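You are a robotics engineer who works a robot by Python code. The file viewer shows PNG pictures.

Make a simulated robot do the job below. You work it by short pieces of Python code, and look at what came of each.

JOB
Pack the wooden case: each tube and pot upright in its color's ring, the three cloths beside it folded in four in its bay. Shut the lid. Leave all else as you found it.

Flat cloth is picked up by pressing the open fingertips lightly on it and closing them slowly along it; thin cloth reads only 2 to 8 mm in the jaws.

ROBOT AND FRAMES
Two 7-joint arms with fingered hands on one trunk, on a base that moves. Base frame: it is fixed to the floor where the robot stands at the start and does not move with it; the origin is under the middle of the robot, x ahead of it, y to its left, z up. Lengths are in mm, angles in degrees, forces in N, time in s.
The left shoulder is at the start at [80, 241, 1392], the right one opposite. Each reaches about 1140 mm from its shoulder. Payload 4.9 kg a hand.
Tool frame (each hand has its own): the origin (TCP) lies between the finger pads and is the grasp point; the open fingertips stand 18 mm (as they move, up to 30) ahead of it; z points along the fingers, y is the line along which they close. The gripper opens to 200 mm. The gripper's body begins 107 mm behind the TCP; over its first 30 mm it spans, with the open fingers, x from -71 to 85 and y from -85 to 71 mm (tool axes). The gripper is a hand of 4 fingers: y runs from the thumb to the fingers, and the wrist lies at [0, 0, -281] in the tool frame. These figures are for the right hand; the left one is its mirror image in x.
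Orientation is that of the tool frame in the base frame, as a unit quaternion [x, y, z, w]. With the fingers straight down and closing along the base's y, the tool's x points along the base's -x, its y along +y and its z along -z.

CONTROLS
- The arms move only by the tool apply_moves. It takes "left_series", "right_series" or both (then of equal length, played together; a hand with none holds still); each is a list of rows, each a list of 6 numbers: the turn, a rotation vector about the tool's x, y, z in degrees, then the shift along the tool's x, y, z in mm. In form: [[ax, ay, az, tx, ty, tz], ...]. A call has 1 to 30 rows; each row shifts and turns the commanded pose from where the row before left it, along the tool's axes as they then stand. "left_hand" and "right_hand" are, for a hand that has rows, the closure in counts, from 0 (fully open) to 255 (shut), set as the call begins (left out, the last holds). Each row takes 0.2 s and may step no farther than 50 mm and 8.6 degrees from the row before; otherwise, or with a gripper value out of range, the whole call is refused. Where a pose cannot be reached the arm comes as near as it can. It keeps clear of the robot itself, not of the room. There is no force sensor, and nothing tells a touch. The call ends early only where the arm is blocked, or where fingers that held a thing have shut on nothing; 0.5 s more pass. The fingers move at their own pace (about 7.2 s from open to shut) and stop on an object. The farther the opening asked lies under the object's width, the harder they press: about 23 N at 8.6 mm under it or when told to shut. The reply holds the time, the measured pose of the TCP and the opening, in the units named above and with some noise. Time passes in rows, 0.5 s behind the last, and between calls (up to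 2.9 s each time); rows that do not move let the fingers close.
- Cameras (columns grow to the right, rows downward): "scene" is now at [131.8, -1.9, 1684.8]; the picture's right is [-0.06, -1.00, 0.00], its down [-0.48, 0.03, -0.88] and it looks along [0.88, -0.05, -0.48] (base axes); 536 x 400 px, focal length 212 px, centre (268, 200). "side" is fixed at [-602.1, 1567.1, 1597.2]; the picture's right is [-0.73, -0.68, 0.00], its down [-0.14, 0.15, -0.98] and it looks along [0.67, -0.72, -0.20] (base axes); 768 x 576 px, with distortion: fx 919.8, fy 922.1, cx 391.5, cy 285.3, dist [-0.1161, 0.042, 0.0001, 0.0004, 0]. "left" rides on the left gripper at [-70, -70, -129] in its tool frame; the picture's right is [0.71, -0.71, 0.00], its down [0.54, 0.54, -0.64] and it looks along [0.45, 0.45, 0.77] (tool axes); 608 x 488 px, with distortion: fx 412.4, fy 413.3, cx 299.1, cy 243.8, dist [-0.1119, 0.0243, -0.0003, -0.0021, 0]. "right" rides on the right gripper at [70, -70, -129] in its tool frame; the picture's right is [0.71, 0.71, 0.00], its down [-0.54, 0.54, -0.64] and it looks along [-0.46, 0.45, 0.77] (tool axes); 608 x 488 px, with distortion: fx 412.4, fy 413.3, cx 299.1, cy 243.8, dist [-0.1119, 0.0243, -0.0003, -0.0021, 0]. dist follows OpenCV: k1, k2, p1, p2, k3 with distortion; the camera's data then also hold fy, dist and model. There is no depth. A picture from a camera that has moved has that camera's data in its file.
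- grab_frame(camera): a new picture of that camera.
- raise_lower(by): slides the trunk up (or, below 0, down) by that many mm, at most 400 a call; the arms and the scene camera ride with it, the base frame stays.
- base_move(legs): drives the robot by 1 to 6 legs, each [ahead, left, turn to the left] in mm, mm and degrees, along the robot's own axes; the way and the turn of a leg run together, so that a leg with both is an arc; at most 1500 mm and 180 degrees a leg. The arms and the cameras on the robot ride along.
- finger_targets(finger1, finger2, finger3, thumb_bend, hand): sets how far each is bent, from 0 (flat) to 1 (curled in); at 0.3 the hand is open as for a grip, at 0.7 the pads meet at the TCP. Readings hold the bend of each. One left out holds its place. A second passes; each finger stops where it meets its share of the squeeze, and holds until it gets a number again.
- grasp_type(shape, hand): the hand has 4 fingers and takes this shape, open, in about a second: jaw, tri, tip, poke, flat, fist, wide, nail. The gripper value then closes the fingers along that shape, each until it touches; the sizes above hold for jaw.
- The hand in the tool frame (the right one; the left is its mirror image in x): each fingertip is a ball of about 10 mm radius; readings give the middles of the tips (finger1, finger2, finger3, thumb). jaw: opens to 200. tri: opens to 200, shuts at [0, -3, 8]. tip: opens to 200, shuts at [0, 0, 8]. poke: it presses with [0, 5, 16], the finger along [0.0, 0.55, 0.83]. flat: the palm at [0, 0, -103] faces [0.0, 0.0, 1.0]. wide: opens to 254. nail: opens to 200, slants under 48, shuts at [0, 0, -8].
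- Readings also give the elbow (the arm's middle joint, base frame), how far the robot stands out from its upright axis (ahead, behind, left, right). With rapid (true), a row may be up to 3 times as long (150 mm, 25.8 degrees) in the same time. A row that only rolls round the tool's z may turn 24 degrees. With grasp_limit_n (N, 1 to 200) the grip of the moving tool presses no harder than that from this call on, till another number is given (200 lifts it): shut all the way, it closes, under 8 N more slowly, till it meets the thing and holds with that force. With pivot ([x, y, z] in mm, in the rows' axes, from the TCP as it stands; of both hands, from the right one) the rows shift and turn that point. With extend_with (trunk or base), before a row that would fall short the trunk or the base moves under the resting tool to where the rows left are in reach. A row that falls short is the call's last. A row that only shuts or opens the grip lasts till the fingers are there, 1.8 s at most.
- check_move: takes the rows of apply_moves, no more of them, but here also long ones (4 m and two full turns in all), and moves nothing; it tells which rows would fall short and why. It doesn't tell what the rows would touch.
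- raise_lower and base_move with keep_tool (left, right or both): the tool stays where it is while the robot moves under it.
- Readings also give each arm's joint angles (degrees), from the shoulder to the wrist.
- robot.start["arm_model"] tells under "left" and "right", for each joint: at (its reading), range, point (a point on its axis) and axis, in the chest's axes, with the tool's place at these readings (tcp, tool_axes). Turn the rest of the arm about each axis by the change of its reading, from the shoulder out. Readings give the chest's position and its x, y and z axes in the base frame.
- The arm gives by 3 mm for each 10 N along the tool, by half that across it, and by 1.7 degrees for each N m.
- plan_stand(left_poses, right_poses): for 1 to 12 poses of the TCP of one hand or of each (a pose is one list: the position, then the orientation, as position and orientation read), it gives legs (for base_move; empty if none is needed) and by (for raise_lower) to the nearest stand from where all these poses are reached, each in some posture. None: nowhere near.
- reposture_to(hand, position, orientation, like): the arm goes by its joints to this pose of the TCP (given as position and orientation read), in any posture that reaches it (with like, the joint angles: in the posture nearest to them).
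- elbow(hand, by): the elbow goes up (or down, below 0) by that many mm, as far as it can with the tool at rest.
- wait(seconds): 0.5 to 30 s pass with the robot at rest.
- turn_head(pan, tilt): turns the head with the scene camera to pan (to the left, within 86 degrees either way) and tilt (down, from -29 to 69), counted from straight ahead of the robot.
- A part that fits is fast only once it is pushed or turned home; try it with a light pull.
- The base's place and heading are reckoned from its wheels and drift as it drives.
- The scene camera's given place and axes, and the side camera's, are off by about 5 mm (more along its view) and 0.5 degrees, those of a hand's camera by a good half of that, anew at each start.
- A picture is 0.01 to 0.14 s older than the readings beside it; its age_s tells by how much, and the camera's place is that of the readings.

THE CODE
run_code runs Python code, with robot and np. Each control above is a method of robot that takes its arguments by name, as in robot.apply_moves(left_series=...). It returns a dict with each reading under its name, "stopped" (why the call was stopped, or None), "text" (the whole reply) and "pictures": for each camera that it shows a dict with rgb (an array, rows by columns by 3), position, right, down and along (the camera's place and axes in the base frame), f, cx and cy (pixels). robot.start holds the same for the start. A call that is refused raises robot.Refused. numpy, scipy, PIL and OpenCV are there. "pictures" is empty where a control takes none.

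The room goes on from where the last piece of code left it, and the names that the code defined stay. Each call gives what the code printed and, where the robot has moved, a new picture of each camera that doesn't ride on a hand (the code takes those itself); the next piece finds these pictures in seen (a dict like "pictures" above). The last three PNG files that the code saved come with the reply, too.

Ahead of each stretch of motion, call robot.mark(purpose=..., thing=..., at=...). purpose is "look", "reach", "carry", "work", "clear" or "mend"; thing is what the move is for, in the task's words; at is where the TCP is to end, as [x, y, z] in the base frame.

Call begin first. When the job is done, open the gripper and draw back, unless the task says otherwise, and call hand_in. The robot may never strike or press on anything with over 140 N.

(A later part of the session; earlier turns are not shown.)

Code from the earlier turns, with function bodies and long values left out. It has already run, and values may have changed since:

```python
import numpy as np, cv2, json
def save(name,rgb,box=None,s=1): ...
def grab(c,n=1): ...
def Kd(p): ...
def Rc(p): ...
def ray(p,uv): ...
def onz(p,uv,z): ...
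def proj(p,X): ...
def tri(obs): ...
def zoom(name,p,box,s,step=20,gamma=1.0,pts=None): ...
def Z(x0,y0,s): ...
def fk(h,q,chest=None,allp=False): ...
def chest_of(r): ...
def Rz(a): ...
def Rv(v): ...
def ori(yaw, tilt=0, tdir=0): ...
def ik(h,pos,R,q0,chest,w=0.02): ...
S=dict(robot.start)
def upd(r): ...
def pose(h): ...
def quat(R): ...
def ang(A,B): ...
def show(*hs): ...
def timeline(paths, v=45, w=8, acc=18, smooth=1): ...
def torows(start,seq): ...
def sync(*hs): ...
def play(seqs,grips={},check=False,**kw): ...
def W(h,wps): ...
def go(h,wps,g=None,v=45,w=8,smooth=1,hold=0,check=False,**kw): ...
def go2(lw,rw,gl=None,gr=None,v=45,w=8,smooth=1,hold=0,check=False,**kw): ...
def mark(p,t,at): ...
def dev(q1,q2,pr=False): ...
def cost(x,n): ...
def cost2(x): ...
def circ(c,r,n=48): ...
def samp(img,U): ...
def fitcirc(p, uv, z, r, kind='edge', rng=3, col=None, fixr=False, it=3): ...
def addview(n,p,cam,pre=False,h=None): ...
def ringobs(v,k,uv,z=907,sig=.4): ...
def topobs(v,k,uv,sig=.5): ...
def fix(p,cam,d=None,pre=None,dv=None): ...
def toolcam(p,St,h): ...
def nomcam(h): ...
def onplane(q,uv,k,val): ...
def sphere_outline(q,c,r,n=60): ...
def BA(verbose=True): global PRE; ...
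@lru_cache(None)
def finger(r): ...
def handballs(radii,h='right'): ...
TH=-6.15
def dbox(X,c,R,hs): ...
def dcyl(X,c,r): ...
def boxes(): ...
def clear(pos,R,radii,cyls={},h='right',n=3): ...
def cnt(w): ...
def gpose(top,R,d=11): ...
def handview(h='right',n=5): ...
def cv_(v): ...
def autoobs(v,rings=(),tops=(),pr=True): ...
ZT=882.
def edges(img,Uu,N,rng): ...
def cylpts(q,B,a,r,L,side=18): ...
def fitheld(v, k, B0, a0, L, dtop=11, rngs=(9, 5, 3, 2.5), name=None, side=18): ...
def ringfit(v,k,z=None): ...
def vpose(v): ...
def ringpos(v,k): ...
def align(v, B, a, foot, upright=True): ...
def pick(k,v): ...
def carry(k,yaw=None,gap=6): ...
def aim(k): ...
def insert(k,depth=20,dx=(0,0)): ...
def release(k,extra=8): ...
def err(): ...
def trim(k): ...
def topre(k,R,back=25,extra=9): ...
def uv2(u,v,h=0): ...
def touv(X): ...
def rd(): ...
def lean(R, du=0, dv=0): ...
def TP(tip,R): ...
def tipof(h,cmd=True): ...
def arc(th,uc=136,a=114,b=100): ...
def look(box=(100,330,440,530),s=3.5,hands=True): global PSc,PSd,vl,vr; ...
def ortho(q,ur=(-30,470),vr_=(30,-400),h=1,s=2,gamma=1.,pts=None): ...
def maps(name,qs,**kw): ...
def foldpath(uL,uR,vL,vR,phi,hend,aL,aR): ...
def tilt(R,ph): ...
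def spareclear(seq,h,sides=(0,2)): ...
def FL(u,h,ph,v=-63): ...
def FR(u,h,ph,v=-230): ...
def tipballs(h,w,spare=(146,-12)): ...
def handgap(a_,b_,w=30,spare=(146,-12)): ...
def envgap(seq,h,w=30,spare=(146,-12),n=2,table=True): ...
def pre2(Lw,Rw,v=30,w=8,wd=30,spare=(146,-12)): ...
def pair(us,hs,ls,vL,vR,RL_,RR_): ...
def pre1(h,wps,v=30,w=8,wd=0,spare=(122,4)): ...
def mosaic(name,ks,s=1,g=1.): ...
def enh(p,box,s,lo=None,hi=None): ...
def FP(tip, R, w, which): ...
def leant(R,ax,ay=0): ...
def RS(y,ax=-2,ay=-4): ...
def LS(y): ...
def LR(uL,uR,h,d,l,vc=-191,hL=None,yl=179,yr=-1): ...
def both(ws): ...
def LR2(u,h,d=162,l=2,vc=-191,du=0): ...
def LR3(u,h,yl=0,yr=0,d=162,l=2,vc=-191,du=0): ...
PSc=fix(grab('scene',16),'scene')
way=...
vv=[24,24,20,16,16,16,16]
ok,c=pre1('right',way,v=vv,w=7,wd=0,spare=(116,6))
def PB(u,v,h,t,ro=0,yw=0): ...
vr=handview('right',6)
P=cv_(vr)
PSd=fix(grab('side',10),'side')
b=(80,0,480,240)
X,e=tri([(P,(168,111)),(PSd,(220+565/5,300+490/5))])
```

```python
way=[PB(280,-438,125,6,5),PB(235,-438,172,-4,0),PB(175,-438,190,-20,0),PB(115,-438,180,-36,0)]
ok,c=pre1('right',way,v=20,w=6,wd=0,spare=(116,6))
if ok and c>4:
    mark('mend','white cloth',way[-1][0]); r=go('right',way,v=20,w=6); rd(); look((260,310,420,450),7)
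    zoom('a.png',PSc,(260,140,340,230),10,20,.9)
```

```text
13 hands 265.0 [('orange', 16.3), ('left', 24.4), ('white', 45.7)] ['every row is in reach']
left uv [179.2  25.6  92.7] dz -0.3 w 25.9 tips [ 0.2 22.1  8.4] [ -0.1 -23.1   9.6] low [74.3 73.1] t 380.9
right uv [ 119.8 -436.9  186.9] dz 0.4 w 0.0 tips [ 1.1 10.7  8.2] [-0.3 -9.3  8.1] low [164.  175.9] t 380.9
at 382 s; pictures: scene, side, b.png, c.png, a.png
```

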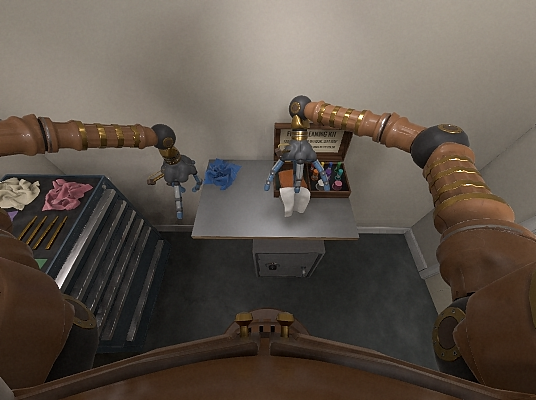

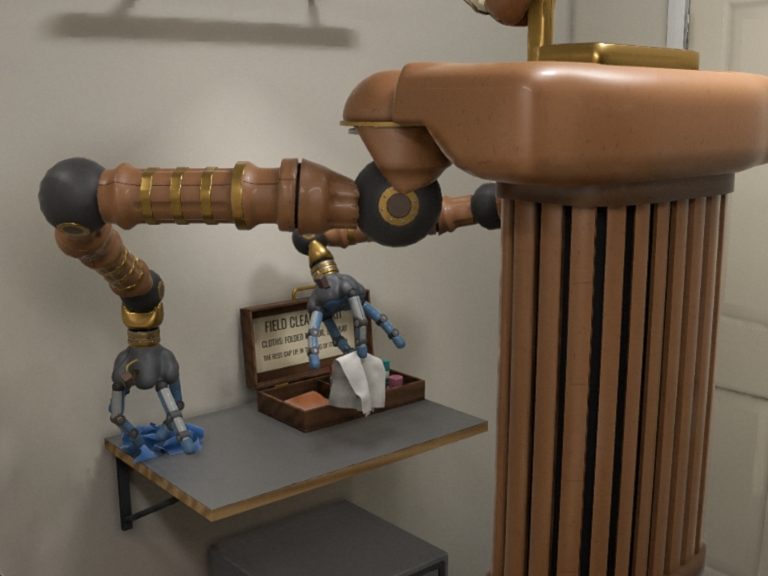

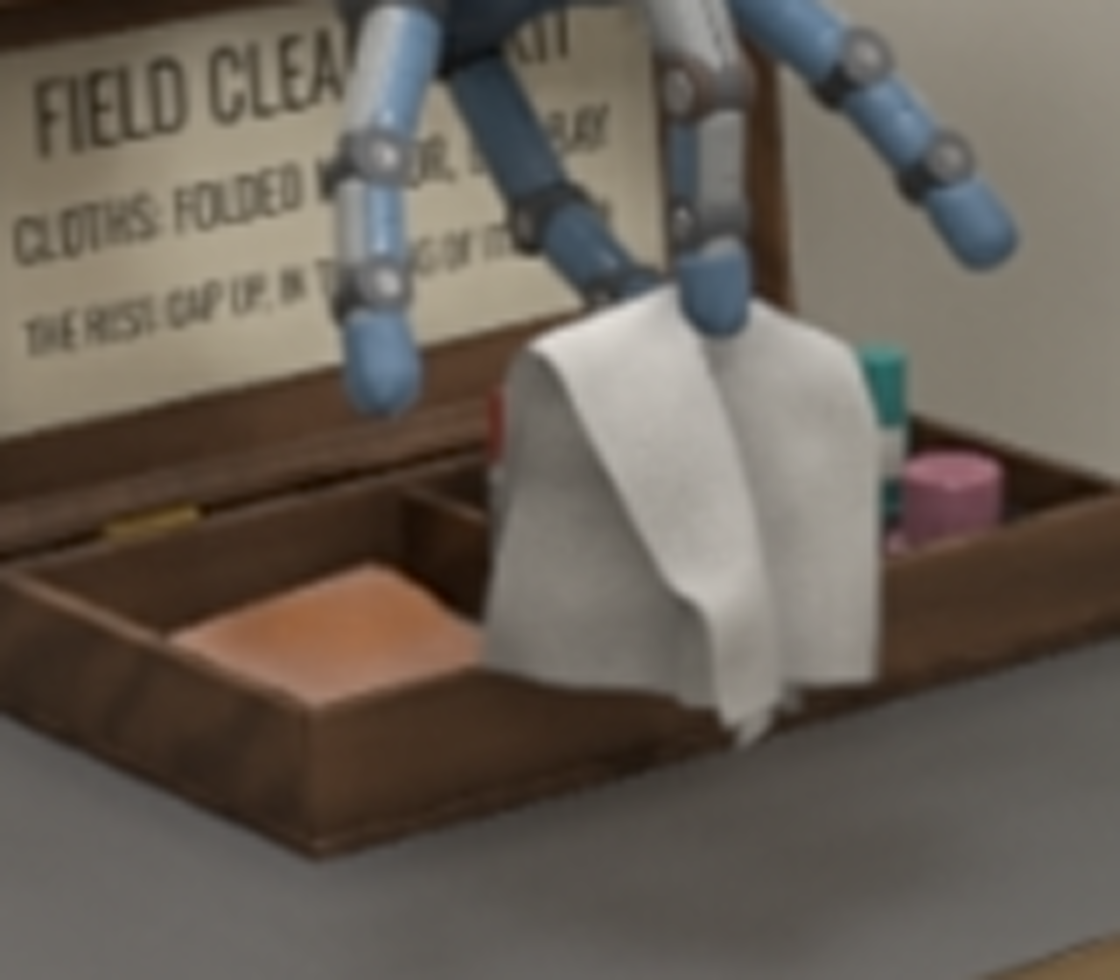

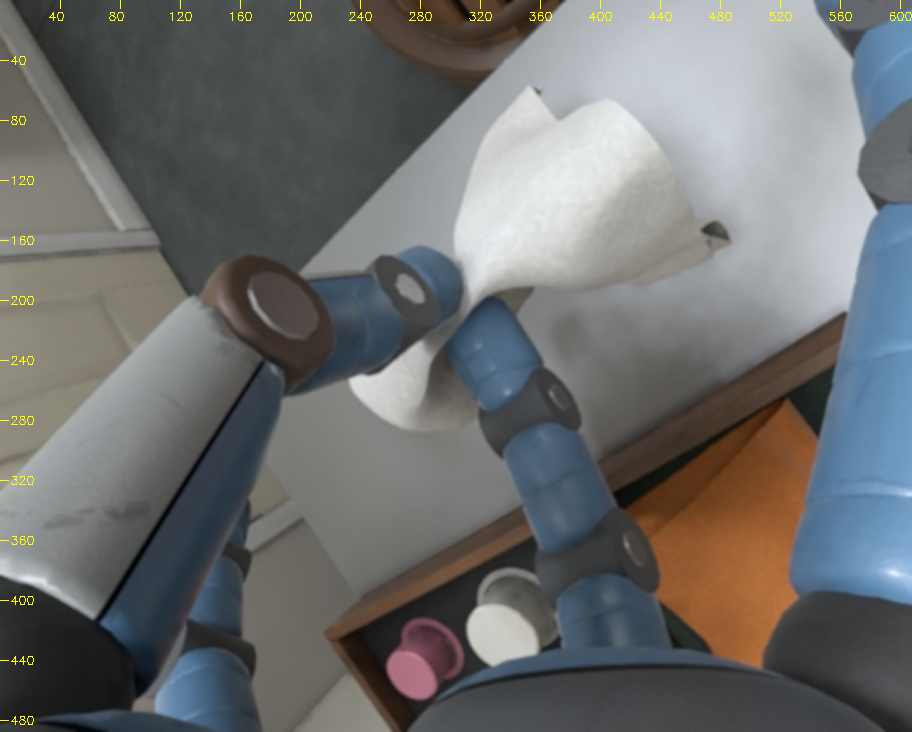

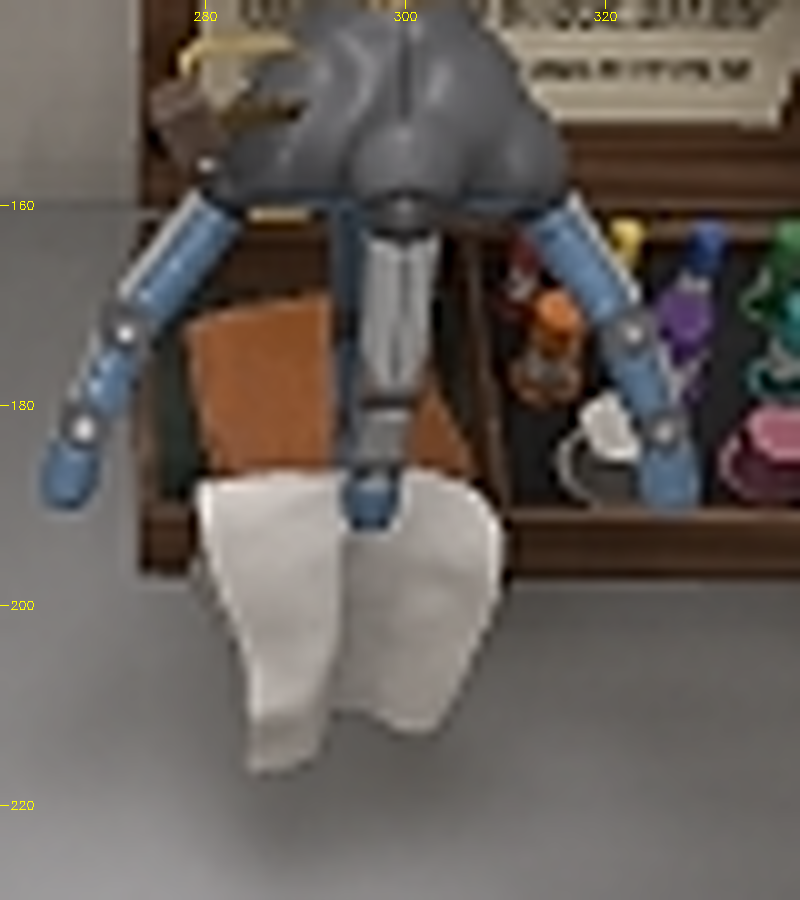

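```python
PSd=fix(grab('side',10),'side'); PSc=fix(grab('scene',10),'scene'); vr=handview('right',4); P=cv_(vr)
b=(315,340,400,425); zoom('b.png',enh(PSd,b,1),b,11,10,1.2)
b=(210,30,520,310); zoom('a.png',enh(P,b,1),b,3.3,20,2.0)
b=(270,180,320,225); zoom('c.png',enh(PSc,b,1),b,18,10,1.4)
```

```text
at 382 s; pictures: b.png, a.png, c.png
```

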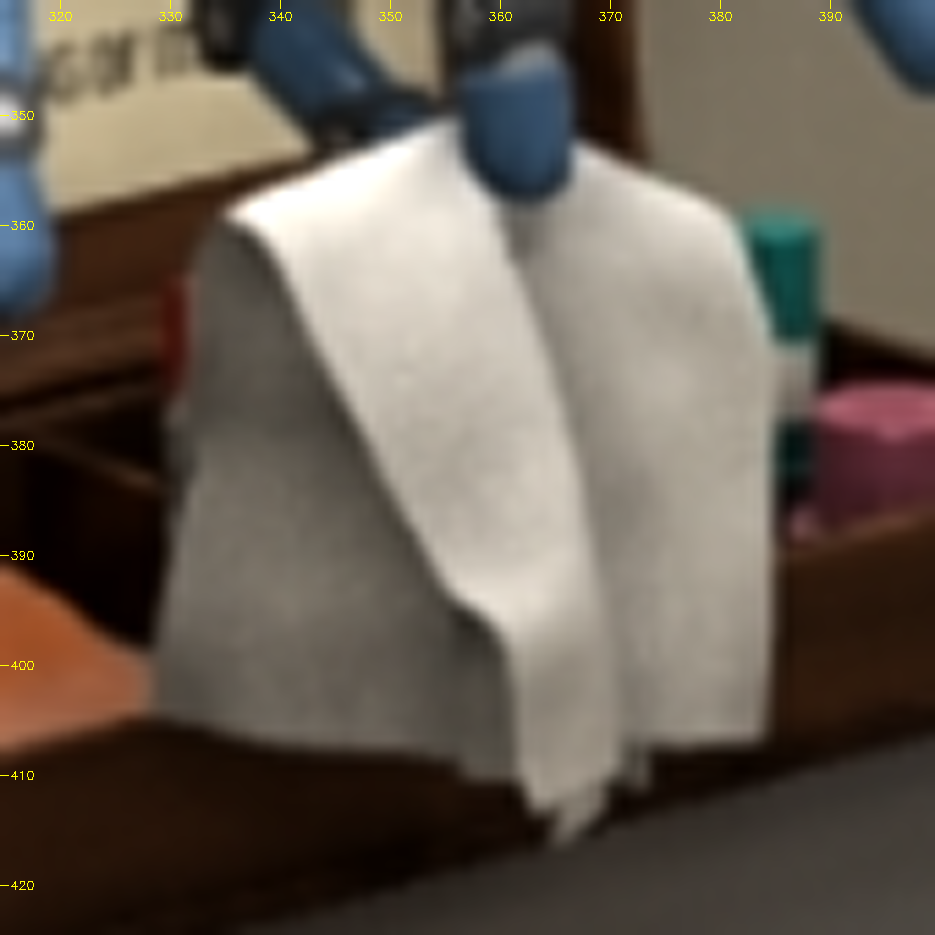

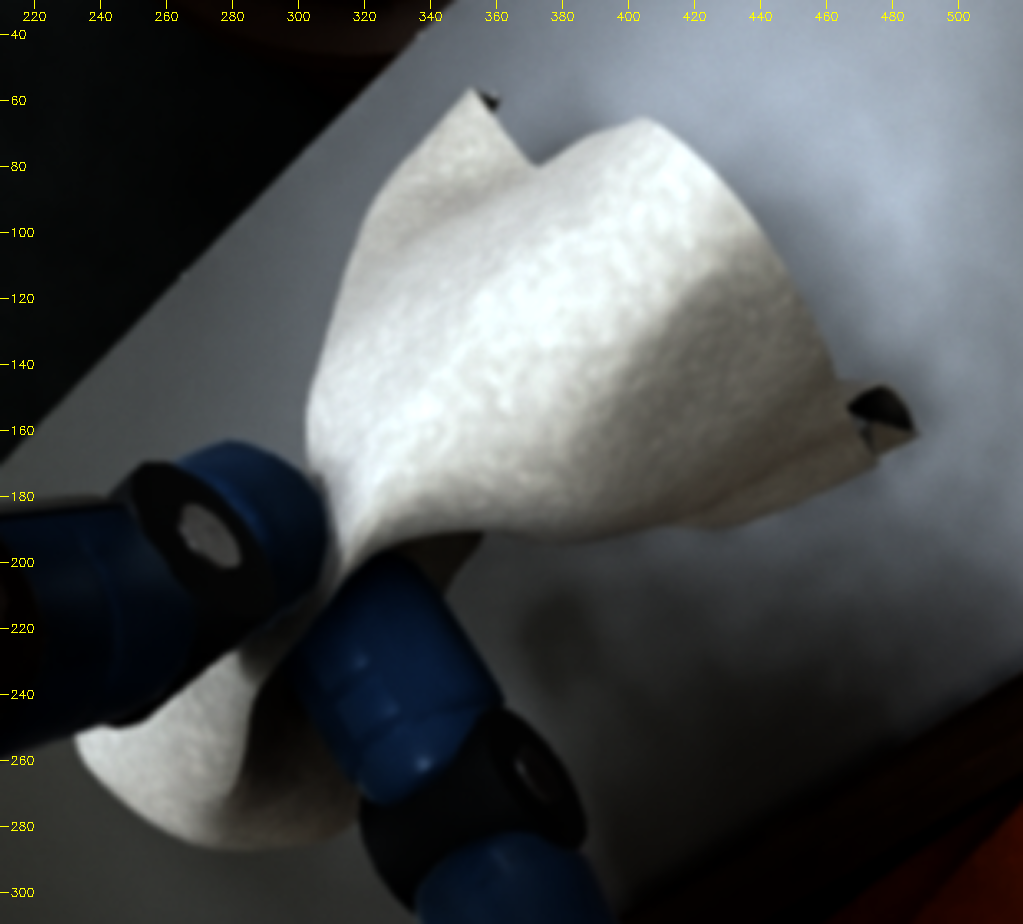

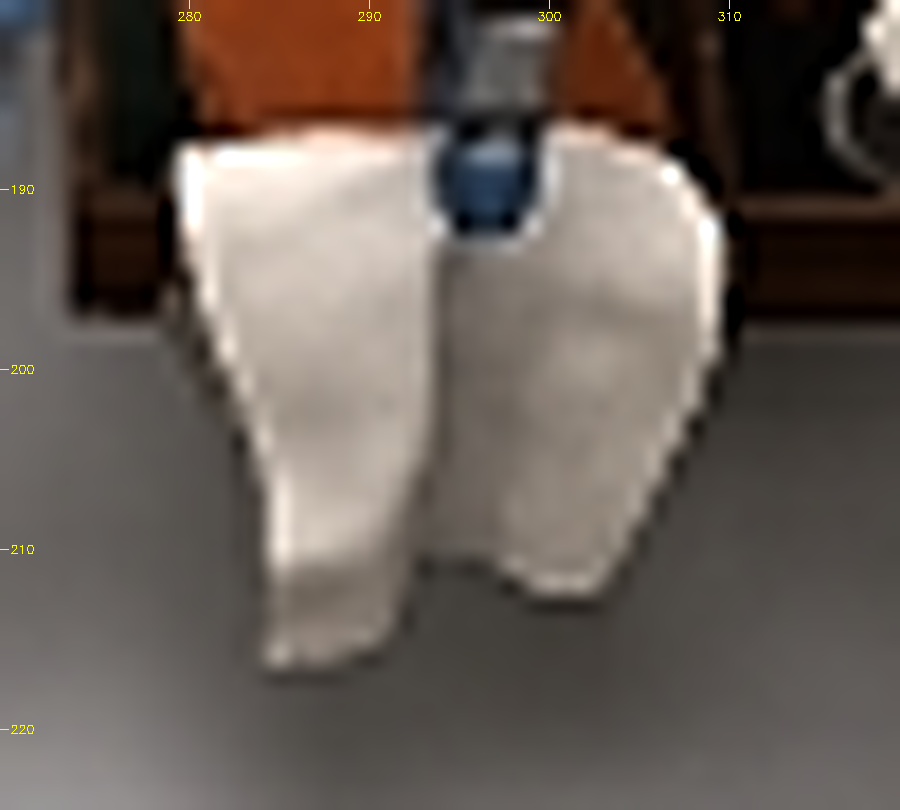

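```python
way=[PB(148,-438,130,-33),PB(183,-438,86,-31),PB(210,-438,69,-29,2),PB(250,-439,74,-24,8),PB(292,-440,77,-14,11)]
ok,c=pre1('right',way,v=15,w=5,wd=0,spare=(116,6))
if ok and c>4:
    mark('carry','white cloth',way[-1][0]); r=go('right',way,v=15,w=5); rd(); look((220,300,440,470),5)
    zoom('a.png',PSc,(260,140,340,230),10,20,.9)
```

```text
17 hands 272.6 [('front', 9.2), ('orange', 9.6), ('white', 15.4)] ['every row is in reach']
left uv [179.2  25.7  92.8] dz -0.2 w 25.9 tips [ 0.2 22.1  8.4] [ -0.1 -23.1   9.6] low [74.4 73.2] t 386.4
right uv [ 293.1 -439.7   85.4] dz 0.8 w 0.0 tips [ 1.1 10.7  8.2] [-0.3 -9.3  8.1] low [64.8 70. ] t 386.4
at 386 s; pictures: scene, side, b.png, c.png, a.png
```

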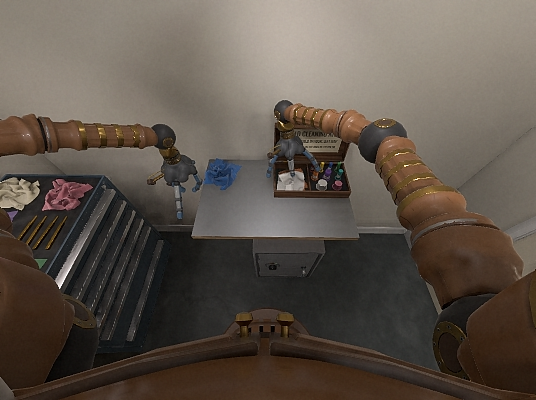

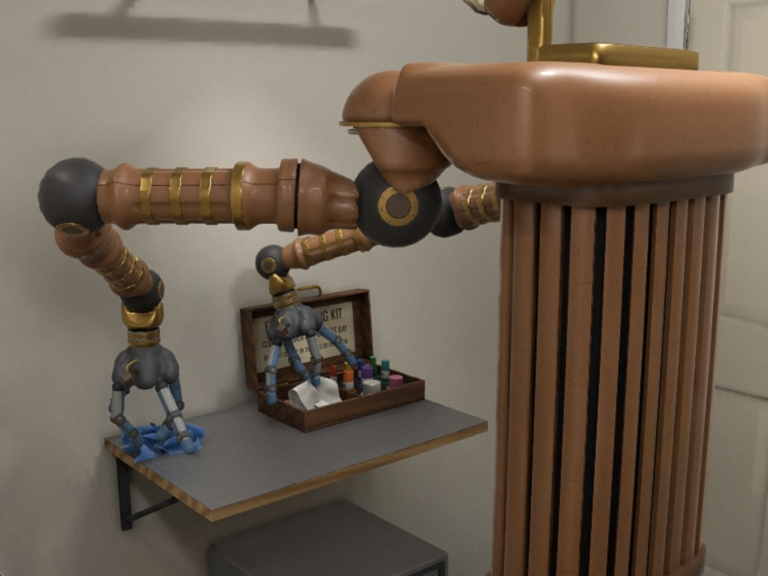

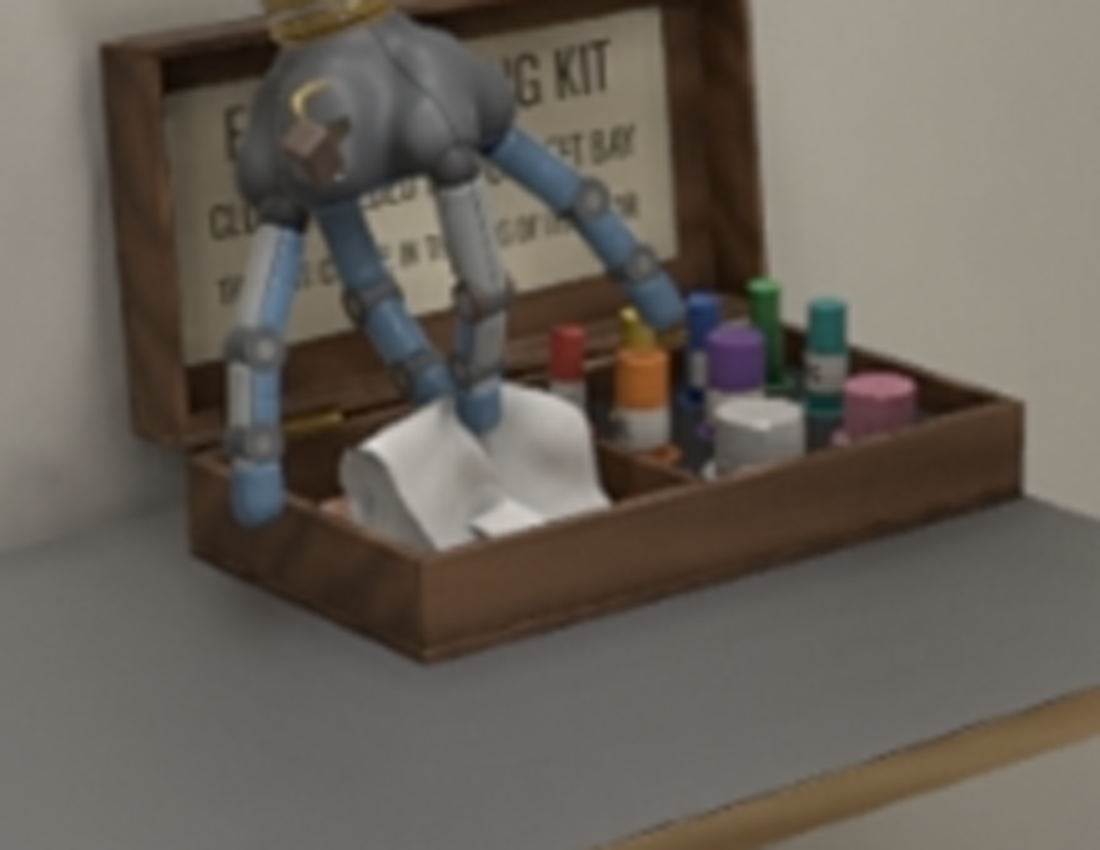

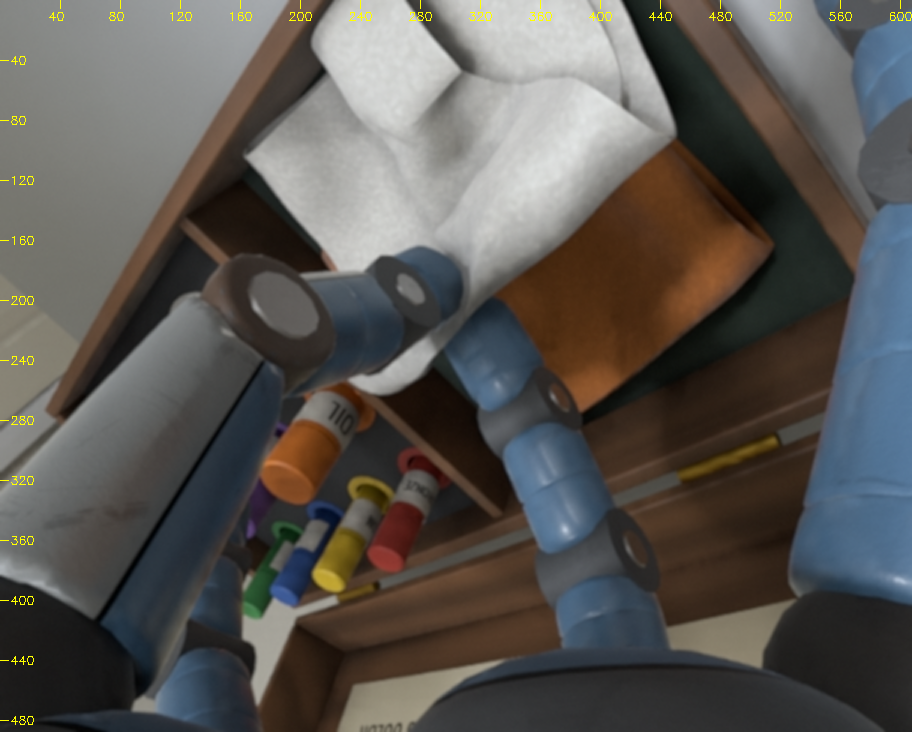

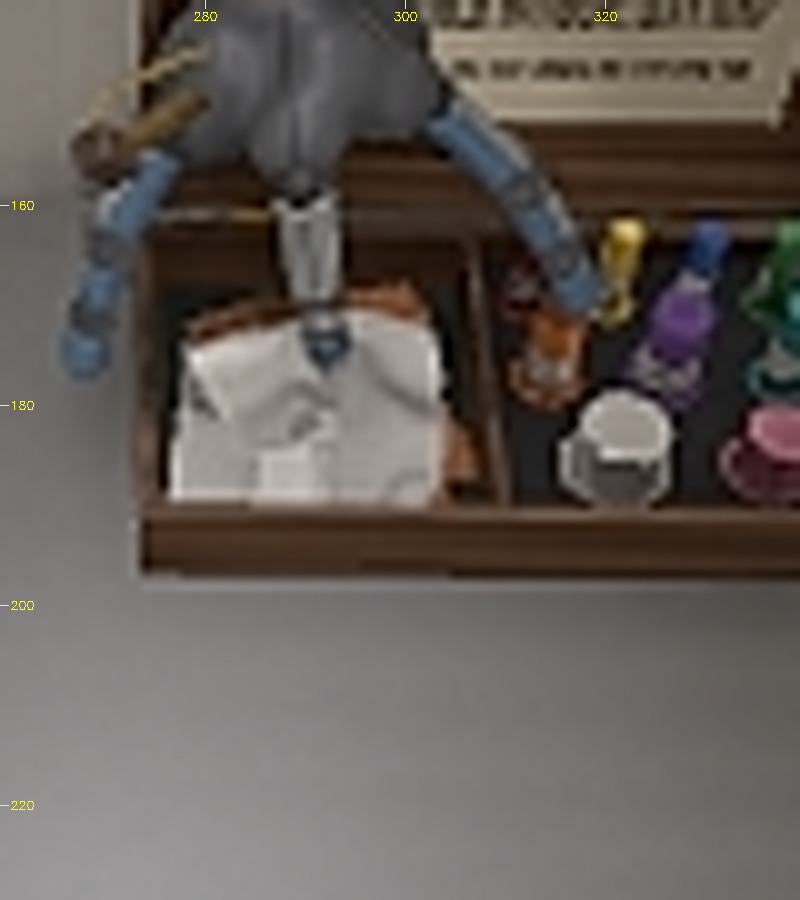

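```python
way=[PB(308,-443,74,-9,13),PB(324,-446,70,-3,15)]
ok,c=pre1('right',way,v=10,w=5,wd=0,spare=(116,6))
if ok and c>4:
    mark('carry','white cloth',way[-1][0]); r=go('right',way,v=10,w=5); rd(); look((260,350,380,440),9)
    zoom('a.png',PSc,(260,140,340,230),10,20,1.3); b=(100,0,520,300); zoom('c.png',enh(cv_(vr),b,1),b,2.6,20,1.8)
```

```text
5 hands 275.1 [('left', 6.7), ('orange', 9.6), ('lidtop', 18.9)] ['every row is in reach']
left uv [179.3  26.   92.8] dz -0.2 w 25.9 tips [ 0.2 22.1  8.4] [ -0.1 -23.1   9.6] low [74.4 73.2] t 387.8
right uv [ 323.4 -445.3   78. ] dz 0.3 w 0.0 tips [ 1.1 10.7  8.2] [-0.3 -9.3  8.1] low [59.2 60.8] t 387.8
at 388 s; pictures: scene, side, b.png, a.png, c.png
```

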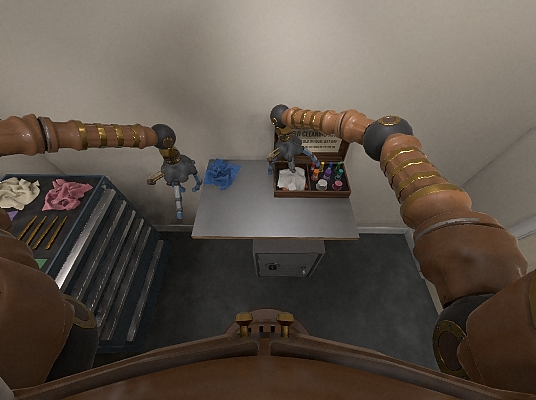

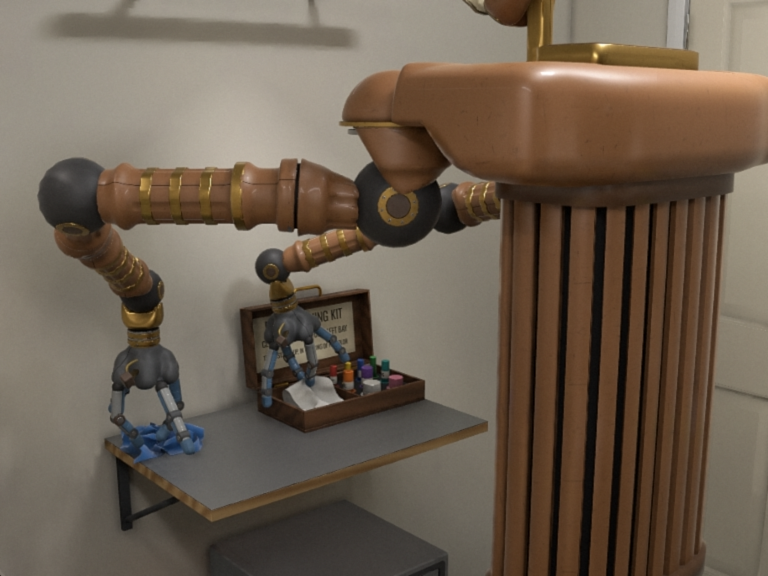

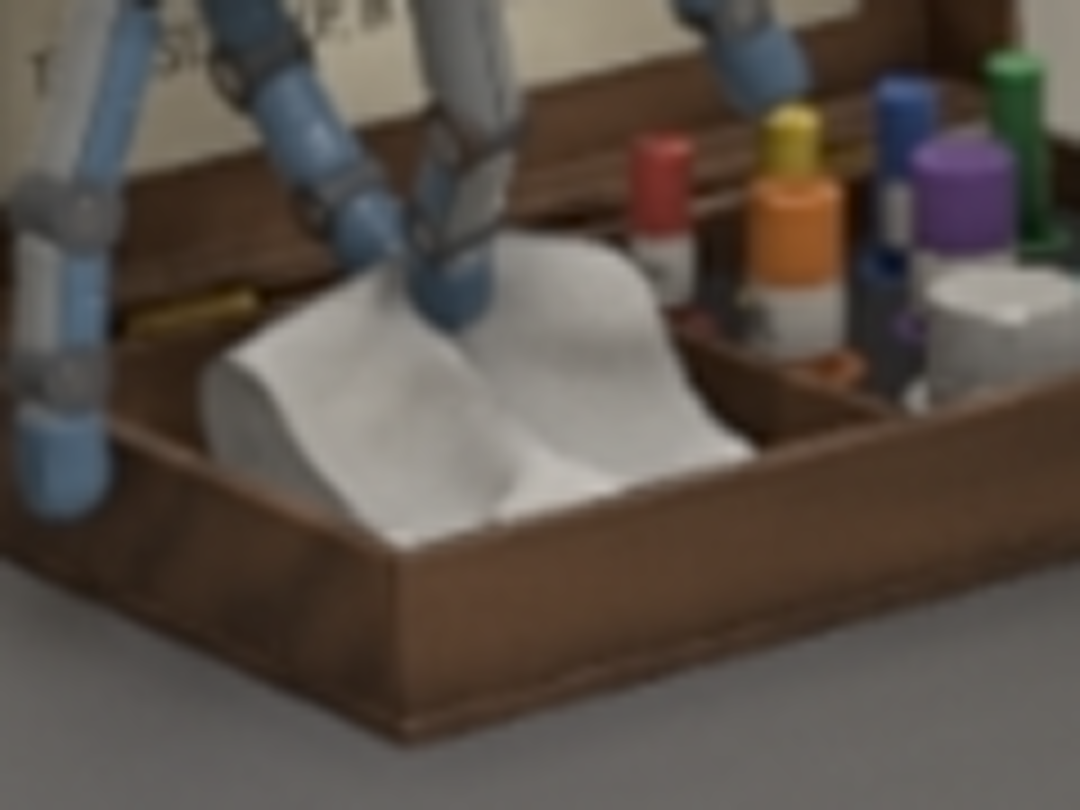

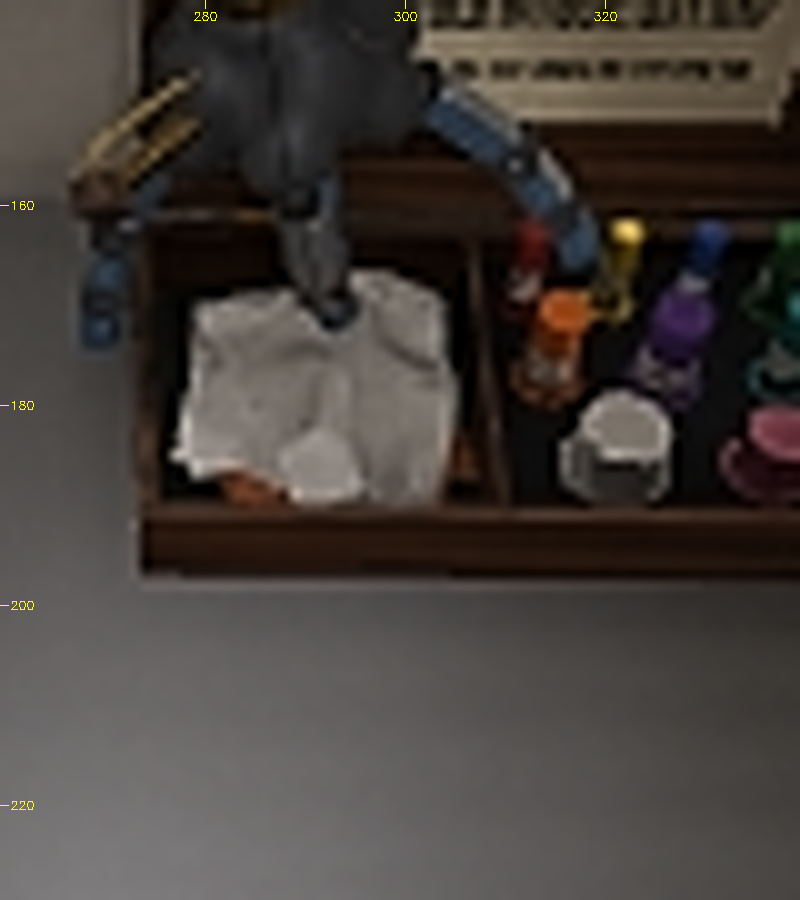

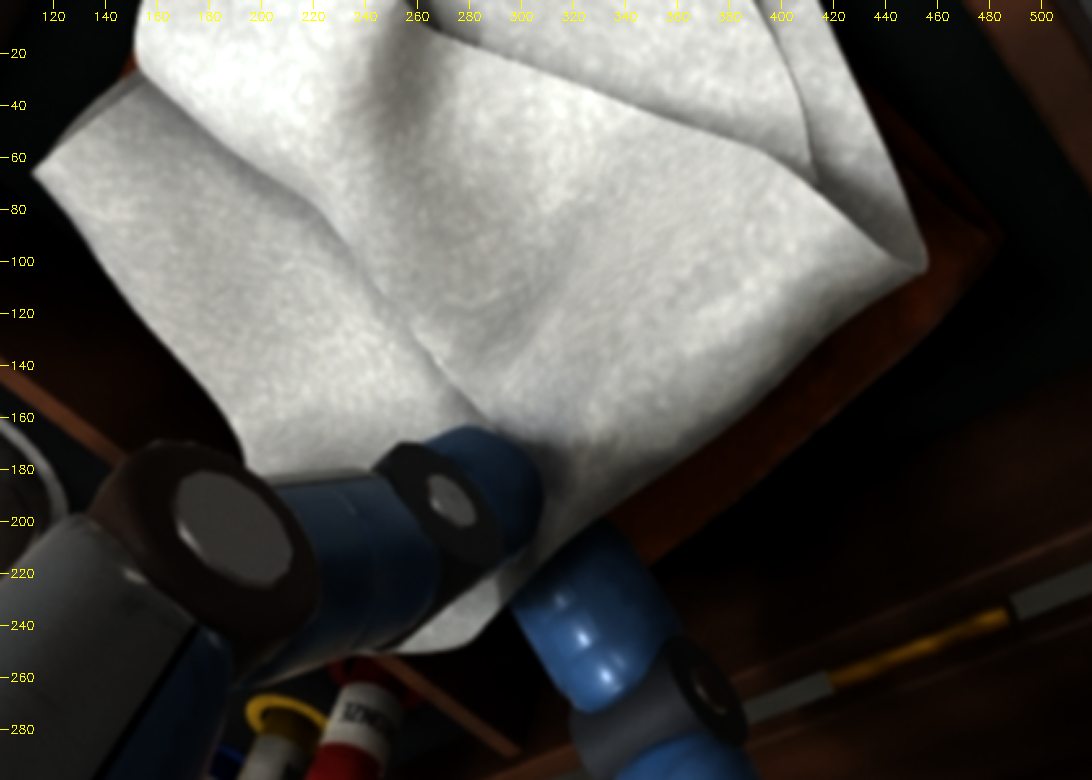

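```python
b=[PB(326,-445,69,-2,15)]
ok,c=pre1('right',b,v=.5,w=5,wd=28,spare=(130,0))
if ok and c>4:
    mark('clear','white cloth',b[-1][0]); r=go('right',b,g=cnt(26),v=.5,w=5); rd(); look((260,350,380,440),9)
    zoom('a.png',PSc,(260,140,340,230),10,20,1.3); b=(100,0,520,300); zoom('c.png',enh(cv_(vr),b,1),b,2.6,20,1.8)
```

```text
6 hands 273.7 [('lidtop', 19.0), ('orange', 20.7), ('left', 20.9)] ['every row is in reach']
left uv [179.2  25.8  92.8] dz -0.2 w 25.9 tips [ 0.2 22.1  8.4] [ -0.1 -23.1   9.6] low [74.4 73.2] t 389.1
right uv [ 324.4 -443.8   76.9] dz 0.2 w 27.8 tips [-0.8 22.9  8.2] [  0.6 -22.6   7.3] low [58.3 60.6] t 389.1
at 389 s; pictures: scene, side, b.png, a.png, c.png
```

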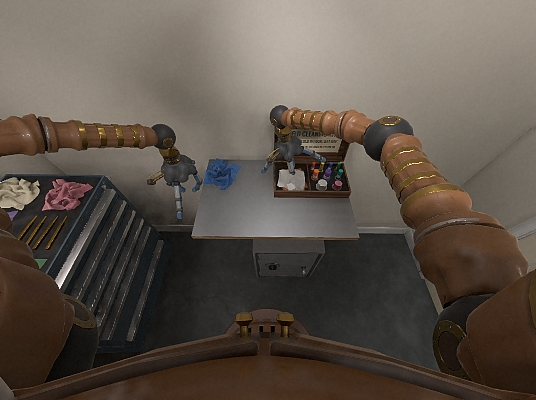

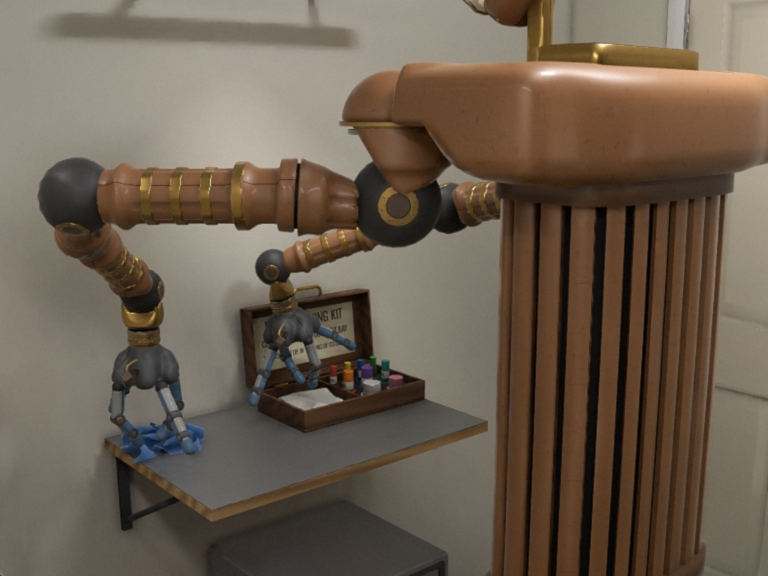

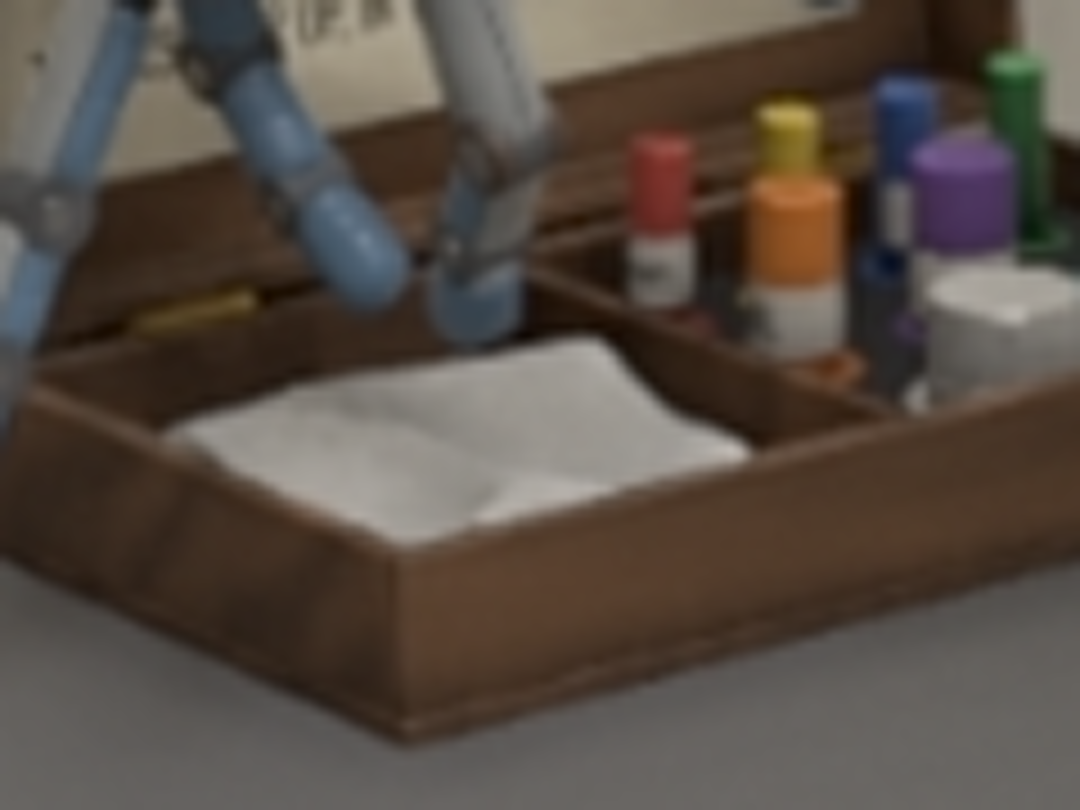

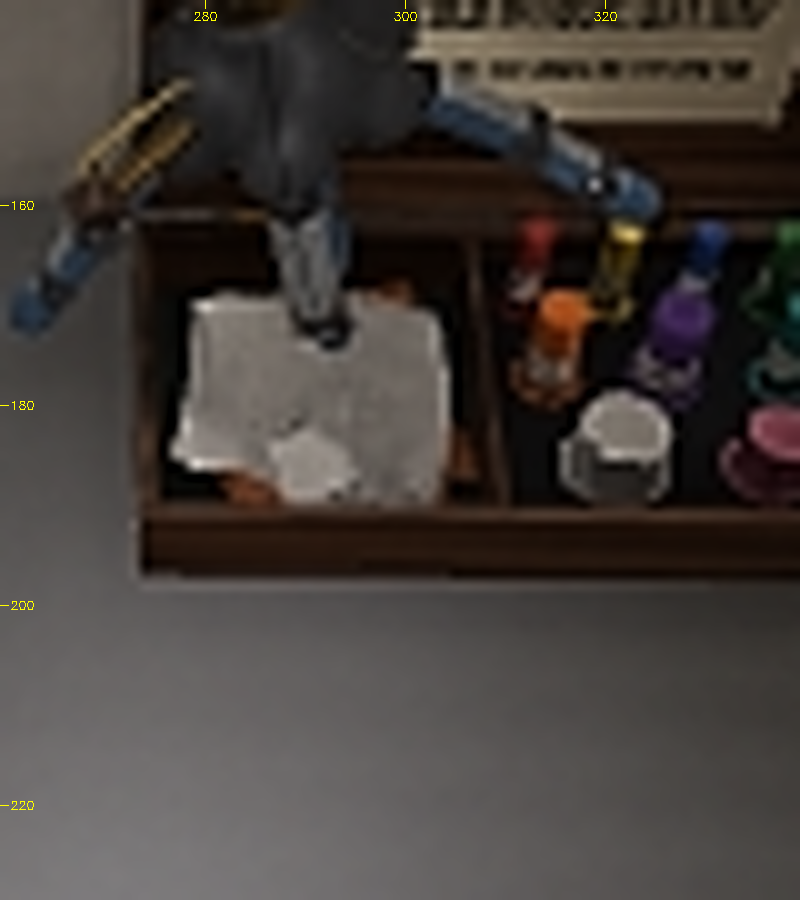

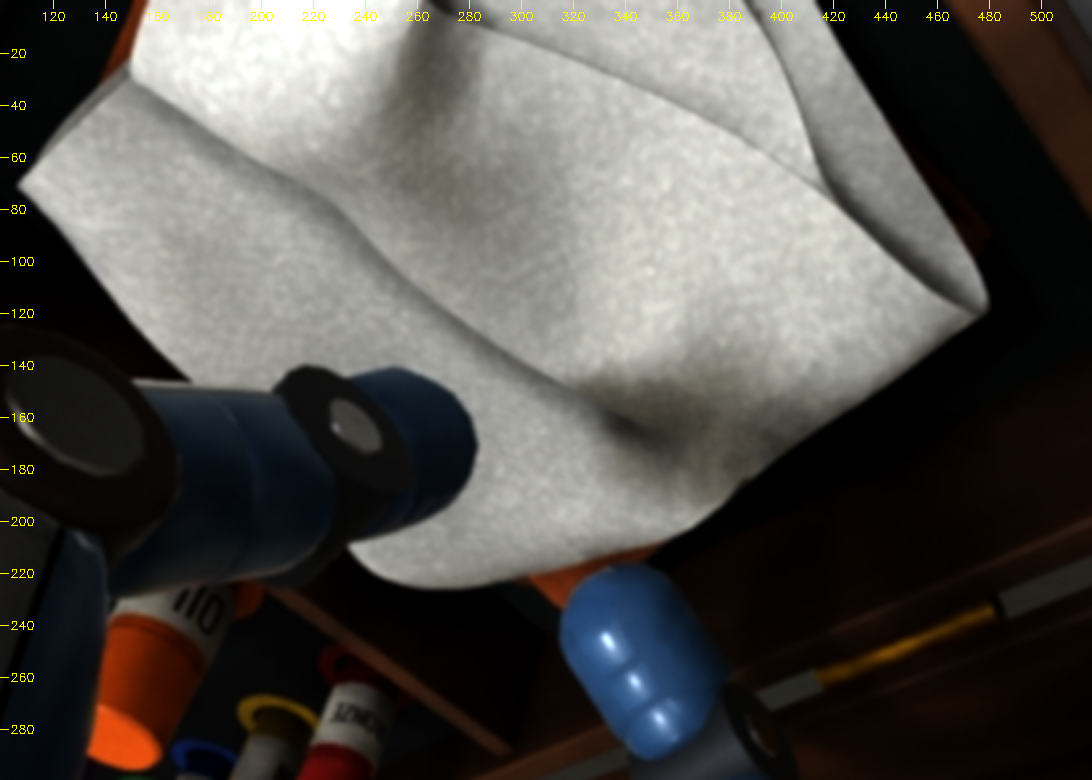

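```python
vr=handview('right',6); P=cv_(vr); PSd=fix(grab('side',10),'side'); PSc=fix(grab('scene',16),'scene')
X,e=tri([(P,(478,120)),(PSd,(260+172/9,350+435/9))]); print('spine L',touv(X),e)
X,e=tri([(P,(245,220)),(PSd,(260+595/9,350+340/9))]); print('spine R',touv(X),e)
for nm,px in [('tailR',(107,71)),('pleat',(151,28))]: print(nm,[touv(onz(P,px,ZT+h)).round(0).tolist() for h in (18,24,30,36,42)])
maps('a.png',[PSc,P],ur=(190,400),vr_=(-340,-550),h=26,s=3.2,gamma=1.5)
def SP(tip,R,which=1): return (np.array(tip,float)-R@np.array([146.5*which,0,-13]),R)
def RSp(ro,t=0,yw=0): return lean(tilt(ori(TH-90+yw),t),0,ro)
for v_,h_,ro in [(-485,70,25),(-485,33,25),(-440,33,25),(-390,33,25),(-485,33,30),(-390,33,30)]:
    ps=SP(uv2(243,v_,h_),RSp(ro)); print(v_,h_,ro,touv(ps[0]).round(0),envgap([ps],'right',28,(146.5,-13),3))
```

```text
spine L [ 350.5 -382.3   35.1] [1.9, 1.9]
spine R [ 329.7 -505.2   40. ] [0.3, 0.3]
tailR [[230.0, -504.0, 18.0], [232.0, -498.0, 24.0], [233.0, -492.0, 30.0], [234.0, -486.0, 36.0], [235.0, -481.0, 42.0]]
pleat [[237.0, -466.0, 18.0], [238.0, -462.0, 24.0], [239.0, -458.0, 30.0], [240.0, -453.0, 36.0], [241.0, -449.0, 42.0]]
-485 70 25 [ 243. -623.  120.] [('front', 26.8), ('purple', 34.8), ('div', 36.0)]
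-485 33 25 [ 243. -623.   83.] [('purple', 4.9), ('pink', 14.1), ('front', 18.3)]
-440 33 25 [ 243. -578.   83.] [('white', 5.8), ('orange', 8.4), ('front', 18.3)]
-390 33 25 [ 243. -528.   83.] [('left', 17.1), ('div', 17.2), ('orange', 17.7)]
-485 33 30 [ 243. -618.   95.] [('purple', 13.8), ('front', 20.4), ('shelf', 22.5)]
-390 33 30 [ 243. -523.   95.] [('left', 17.1), ('front', 20.4), ('shelf', 22.5)]
at 389 s; pictures: a.png
```

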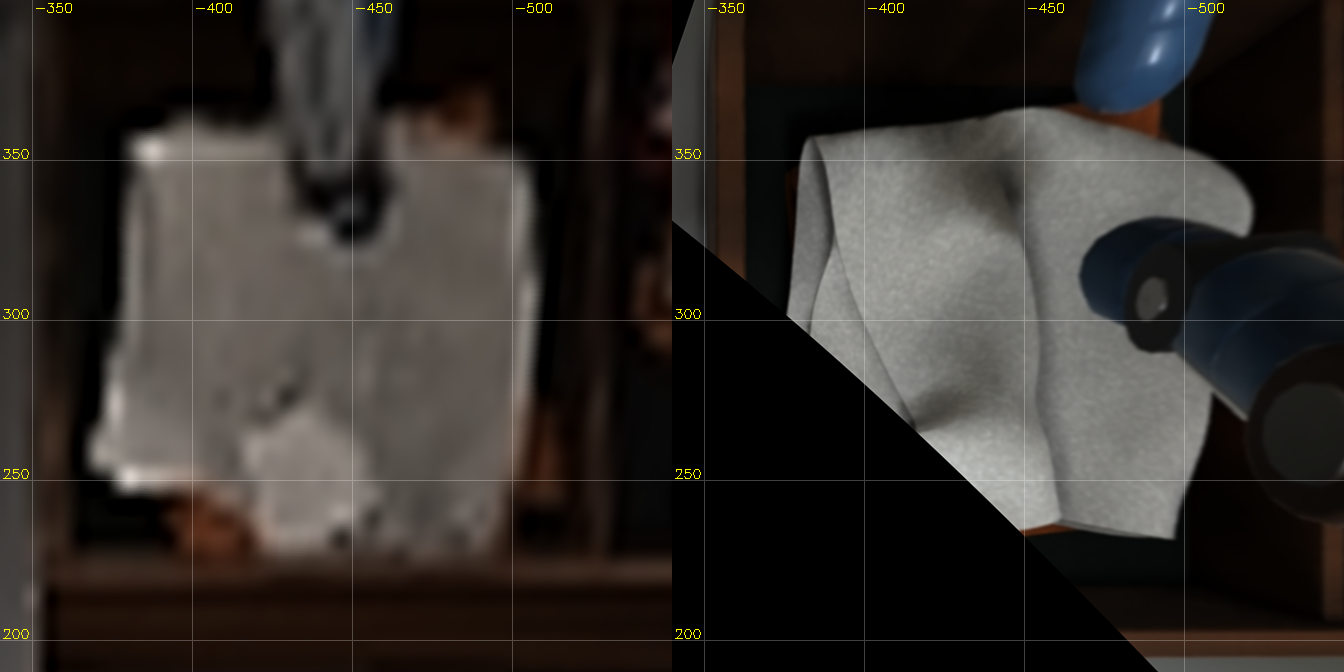

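```python
way=[SP(uv2(312,-325,92),RSp(17)),SP(uv2(268,-420,88),RSp(25)),SP(uv2(245,-468,58),RSp(30)),SP(uv2(243,-472,32),RSp(30))]
ok,c=pre1('right',way,v=[20,24,20,10],w=6,wd=28,spare=(146.5,-13))
if ok and c>4:
    mark('mend','white cloth',way[-1][0]); r=go('right',way,v=[20,24,20,10],w=6)
    p,R=pose('right'); print('spare tip',touv(p+R@np.array(S['right_fingertips'][0])),S['right_fingertips'][0])
    look((260,350,380,440),9)
    zoom('a.png',PSc,(260,140,340,230),10,20,1.3)
```

```text
14 hands 277.4 [('purple', 13.9), ('white', 19.1), ('front', 20.4)] ['every row is in reach']
spare tip [ 241.7 -473.6   33.5] [145.6, -0.6, -12.4]
at 393 s; pictures: scene, side, b.png, c.png, a.png
```

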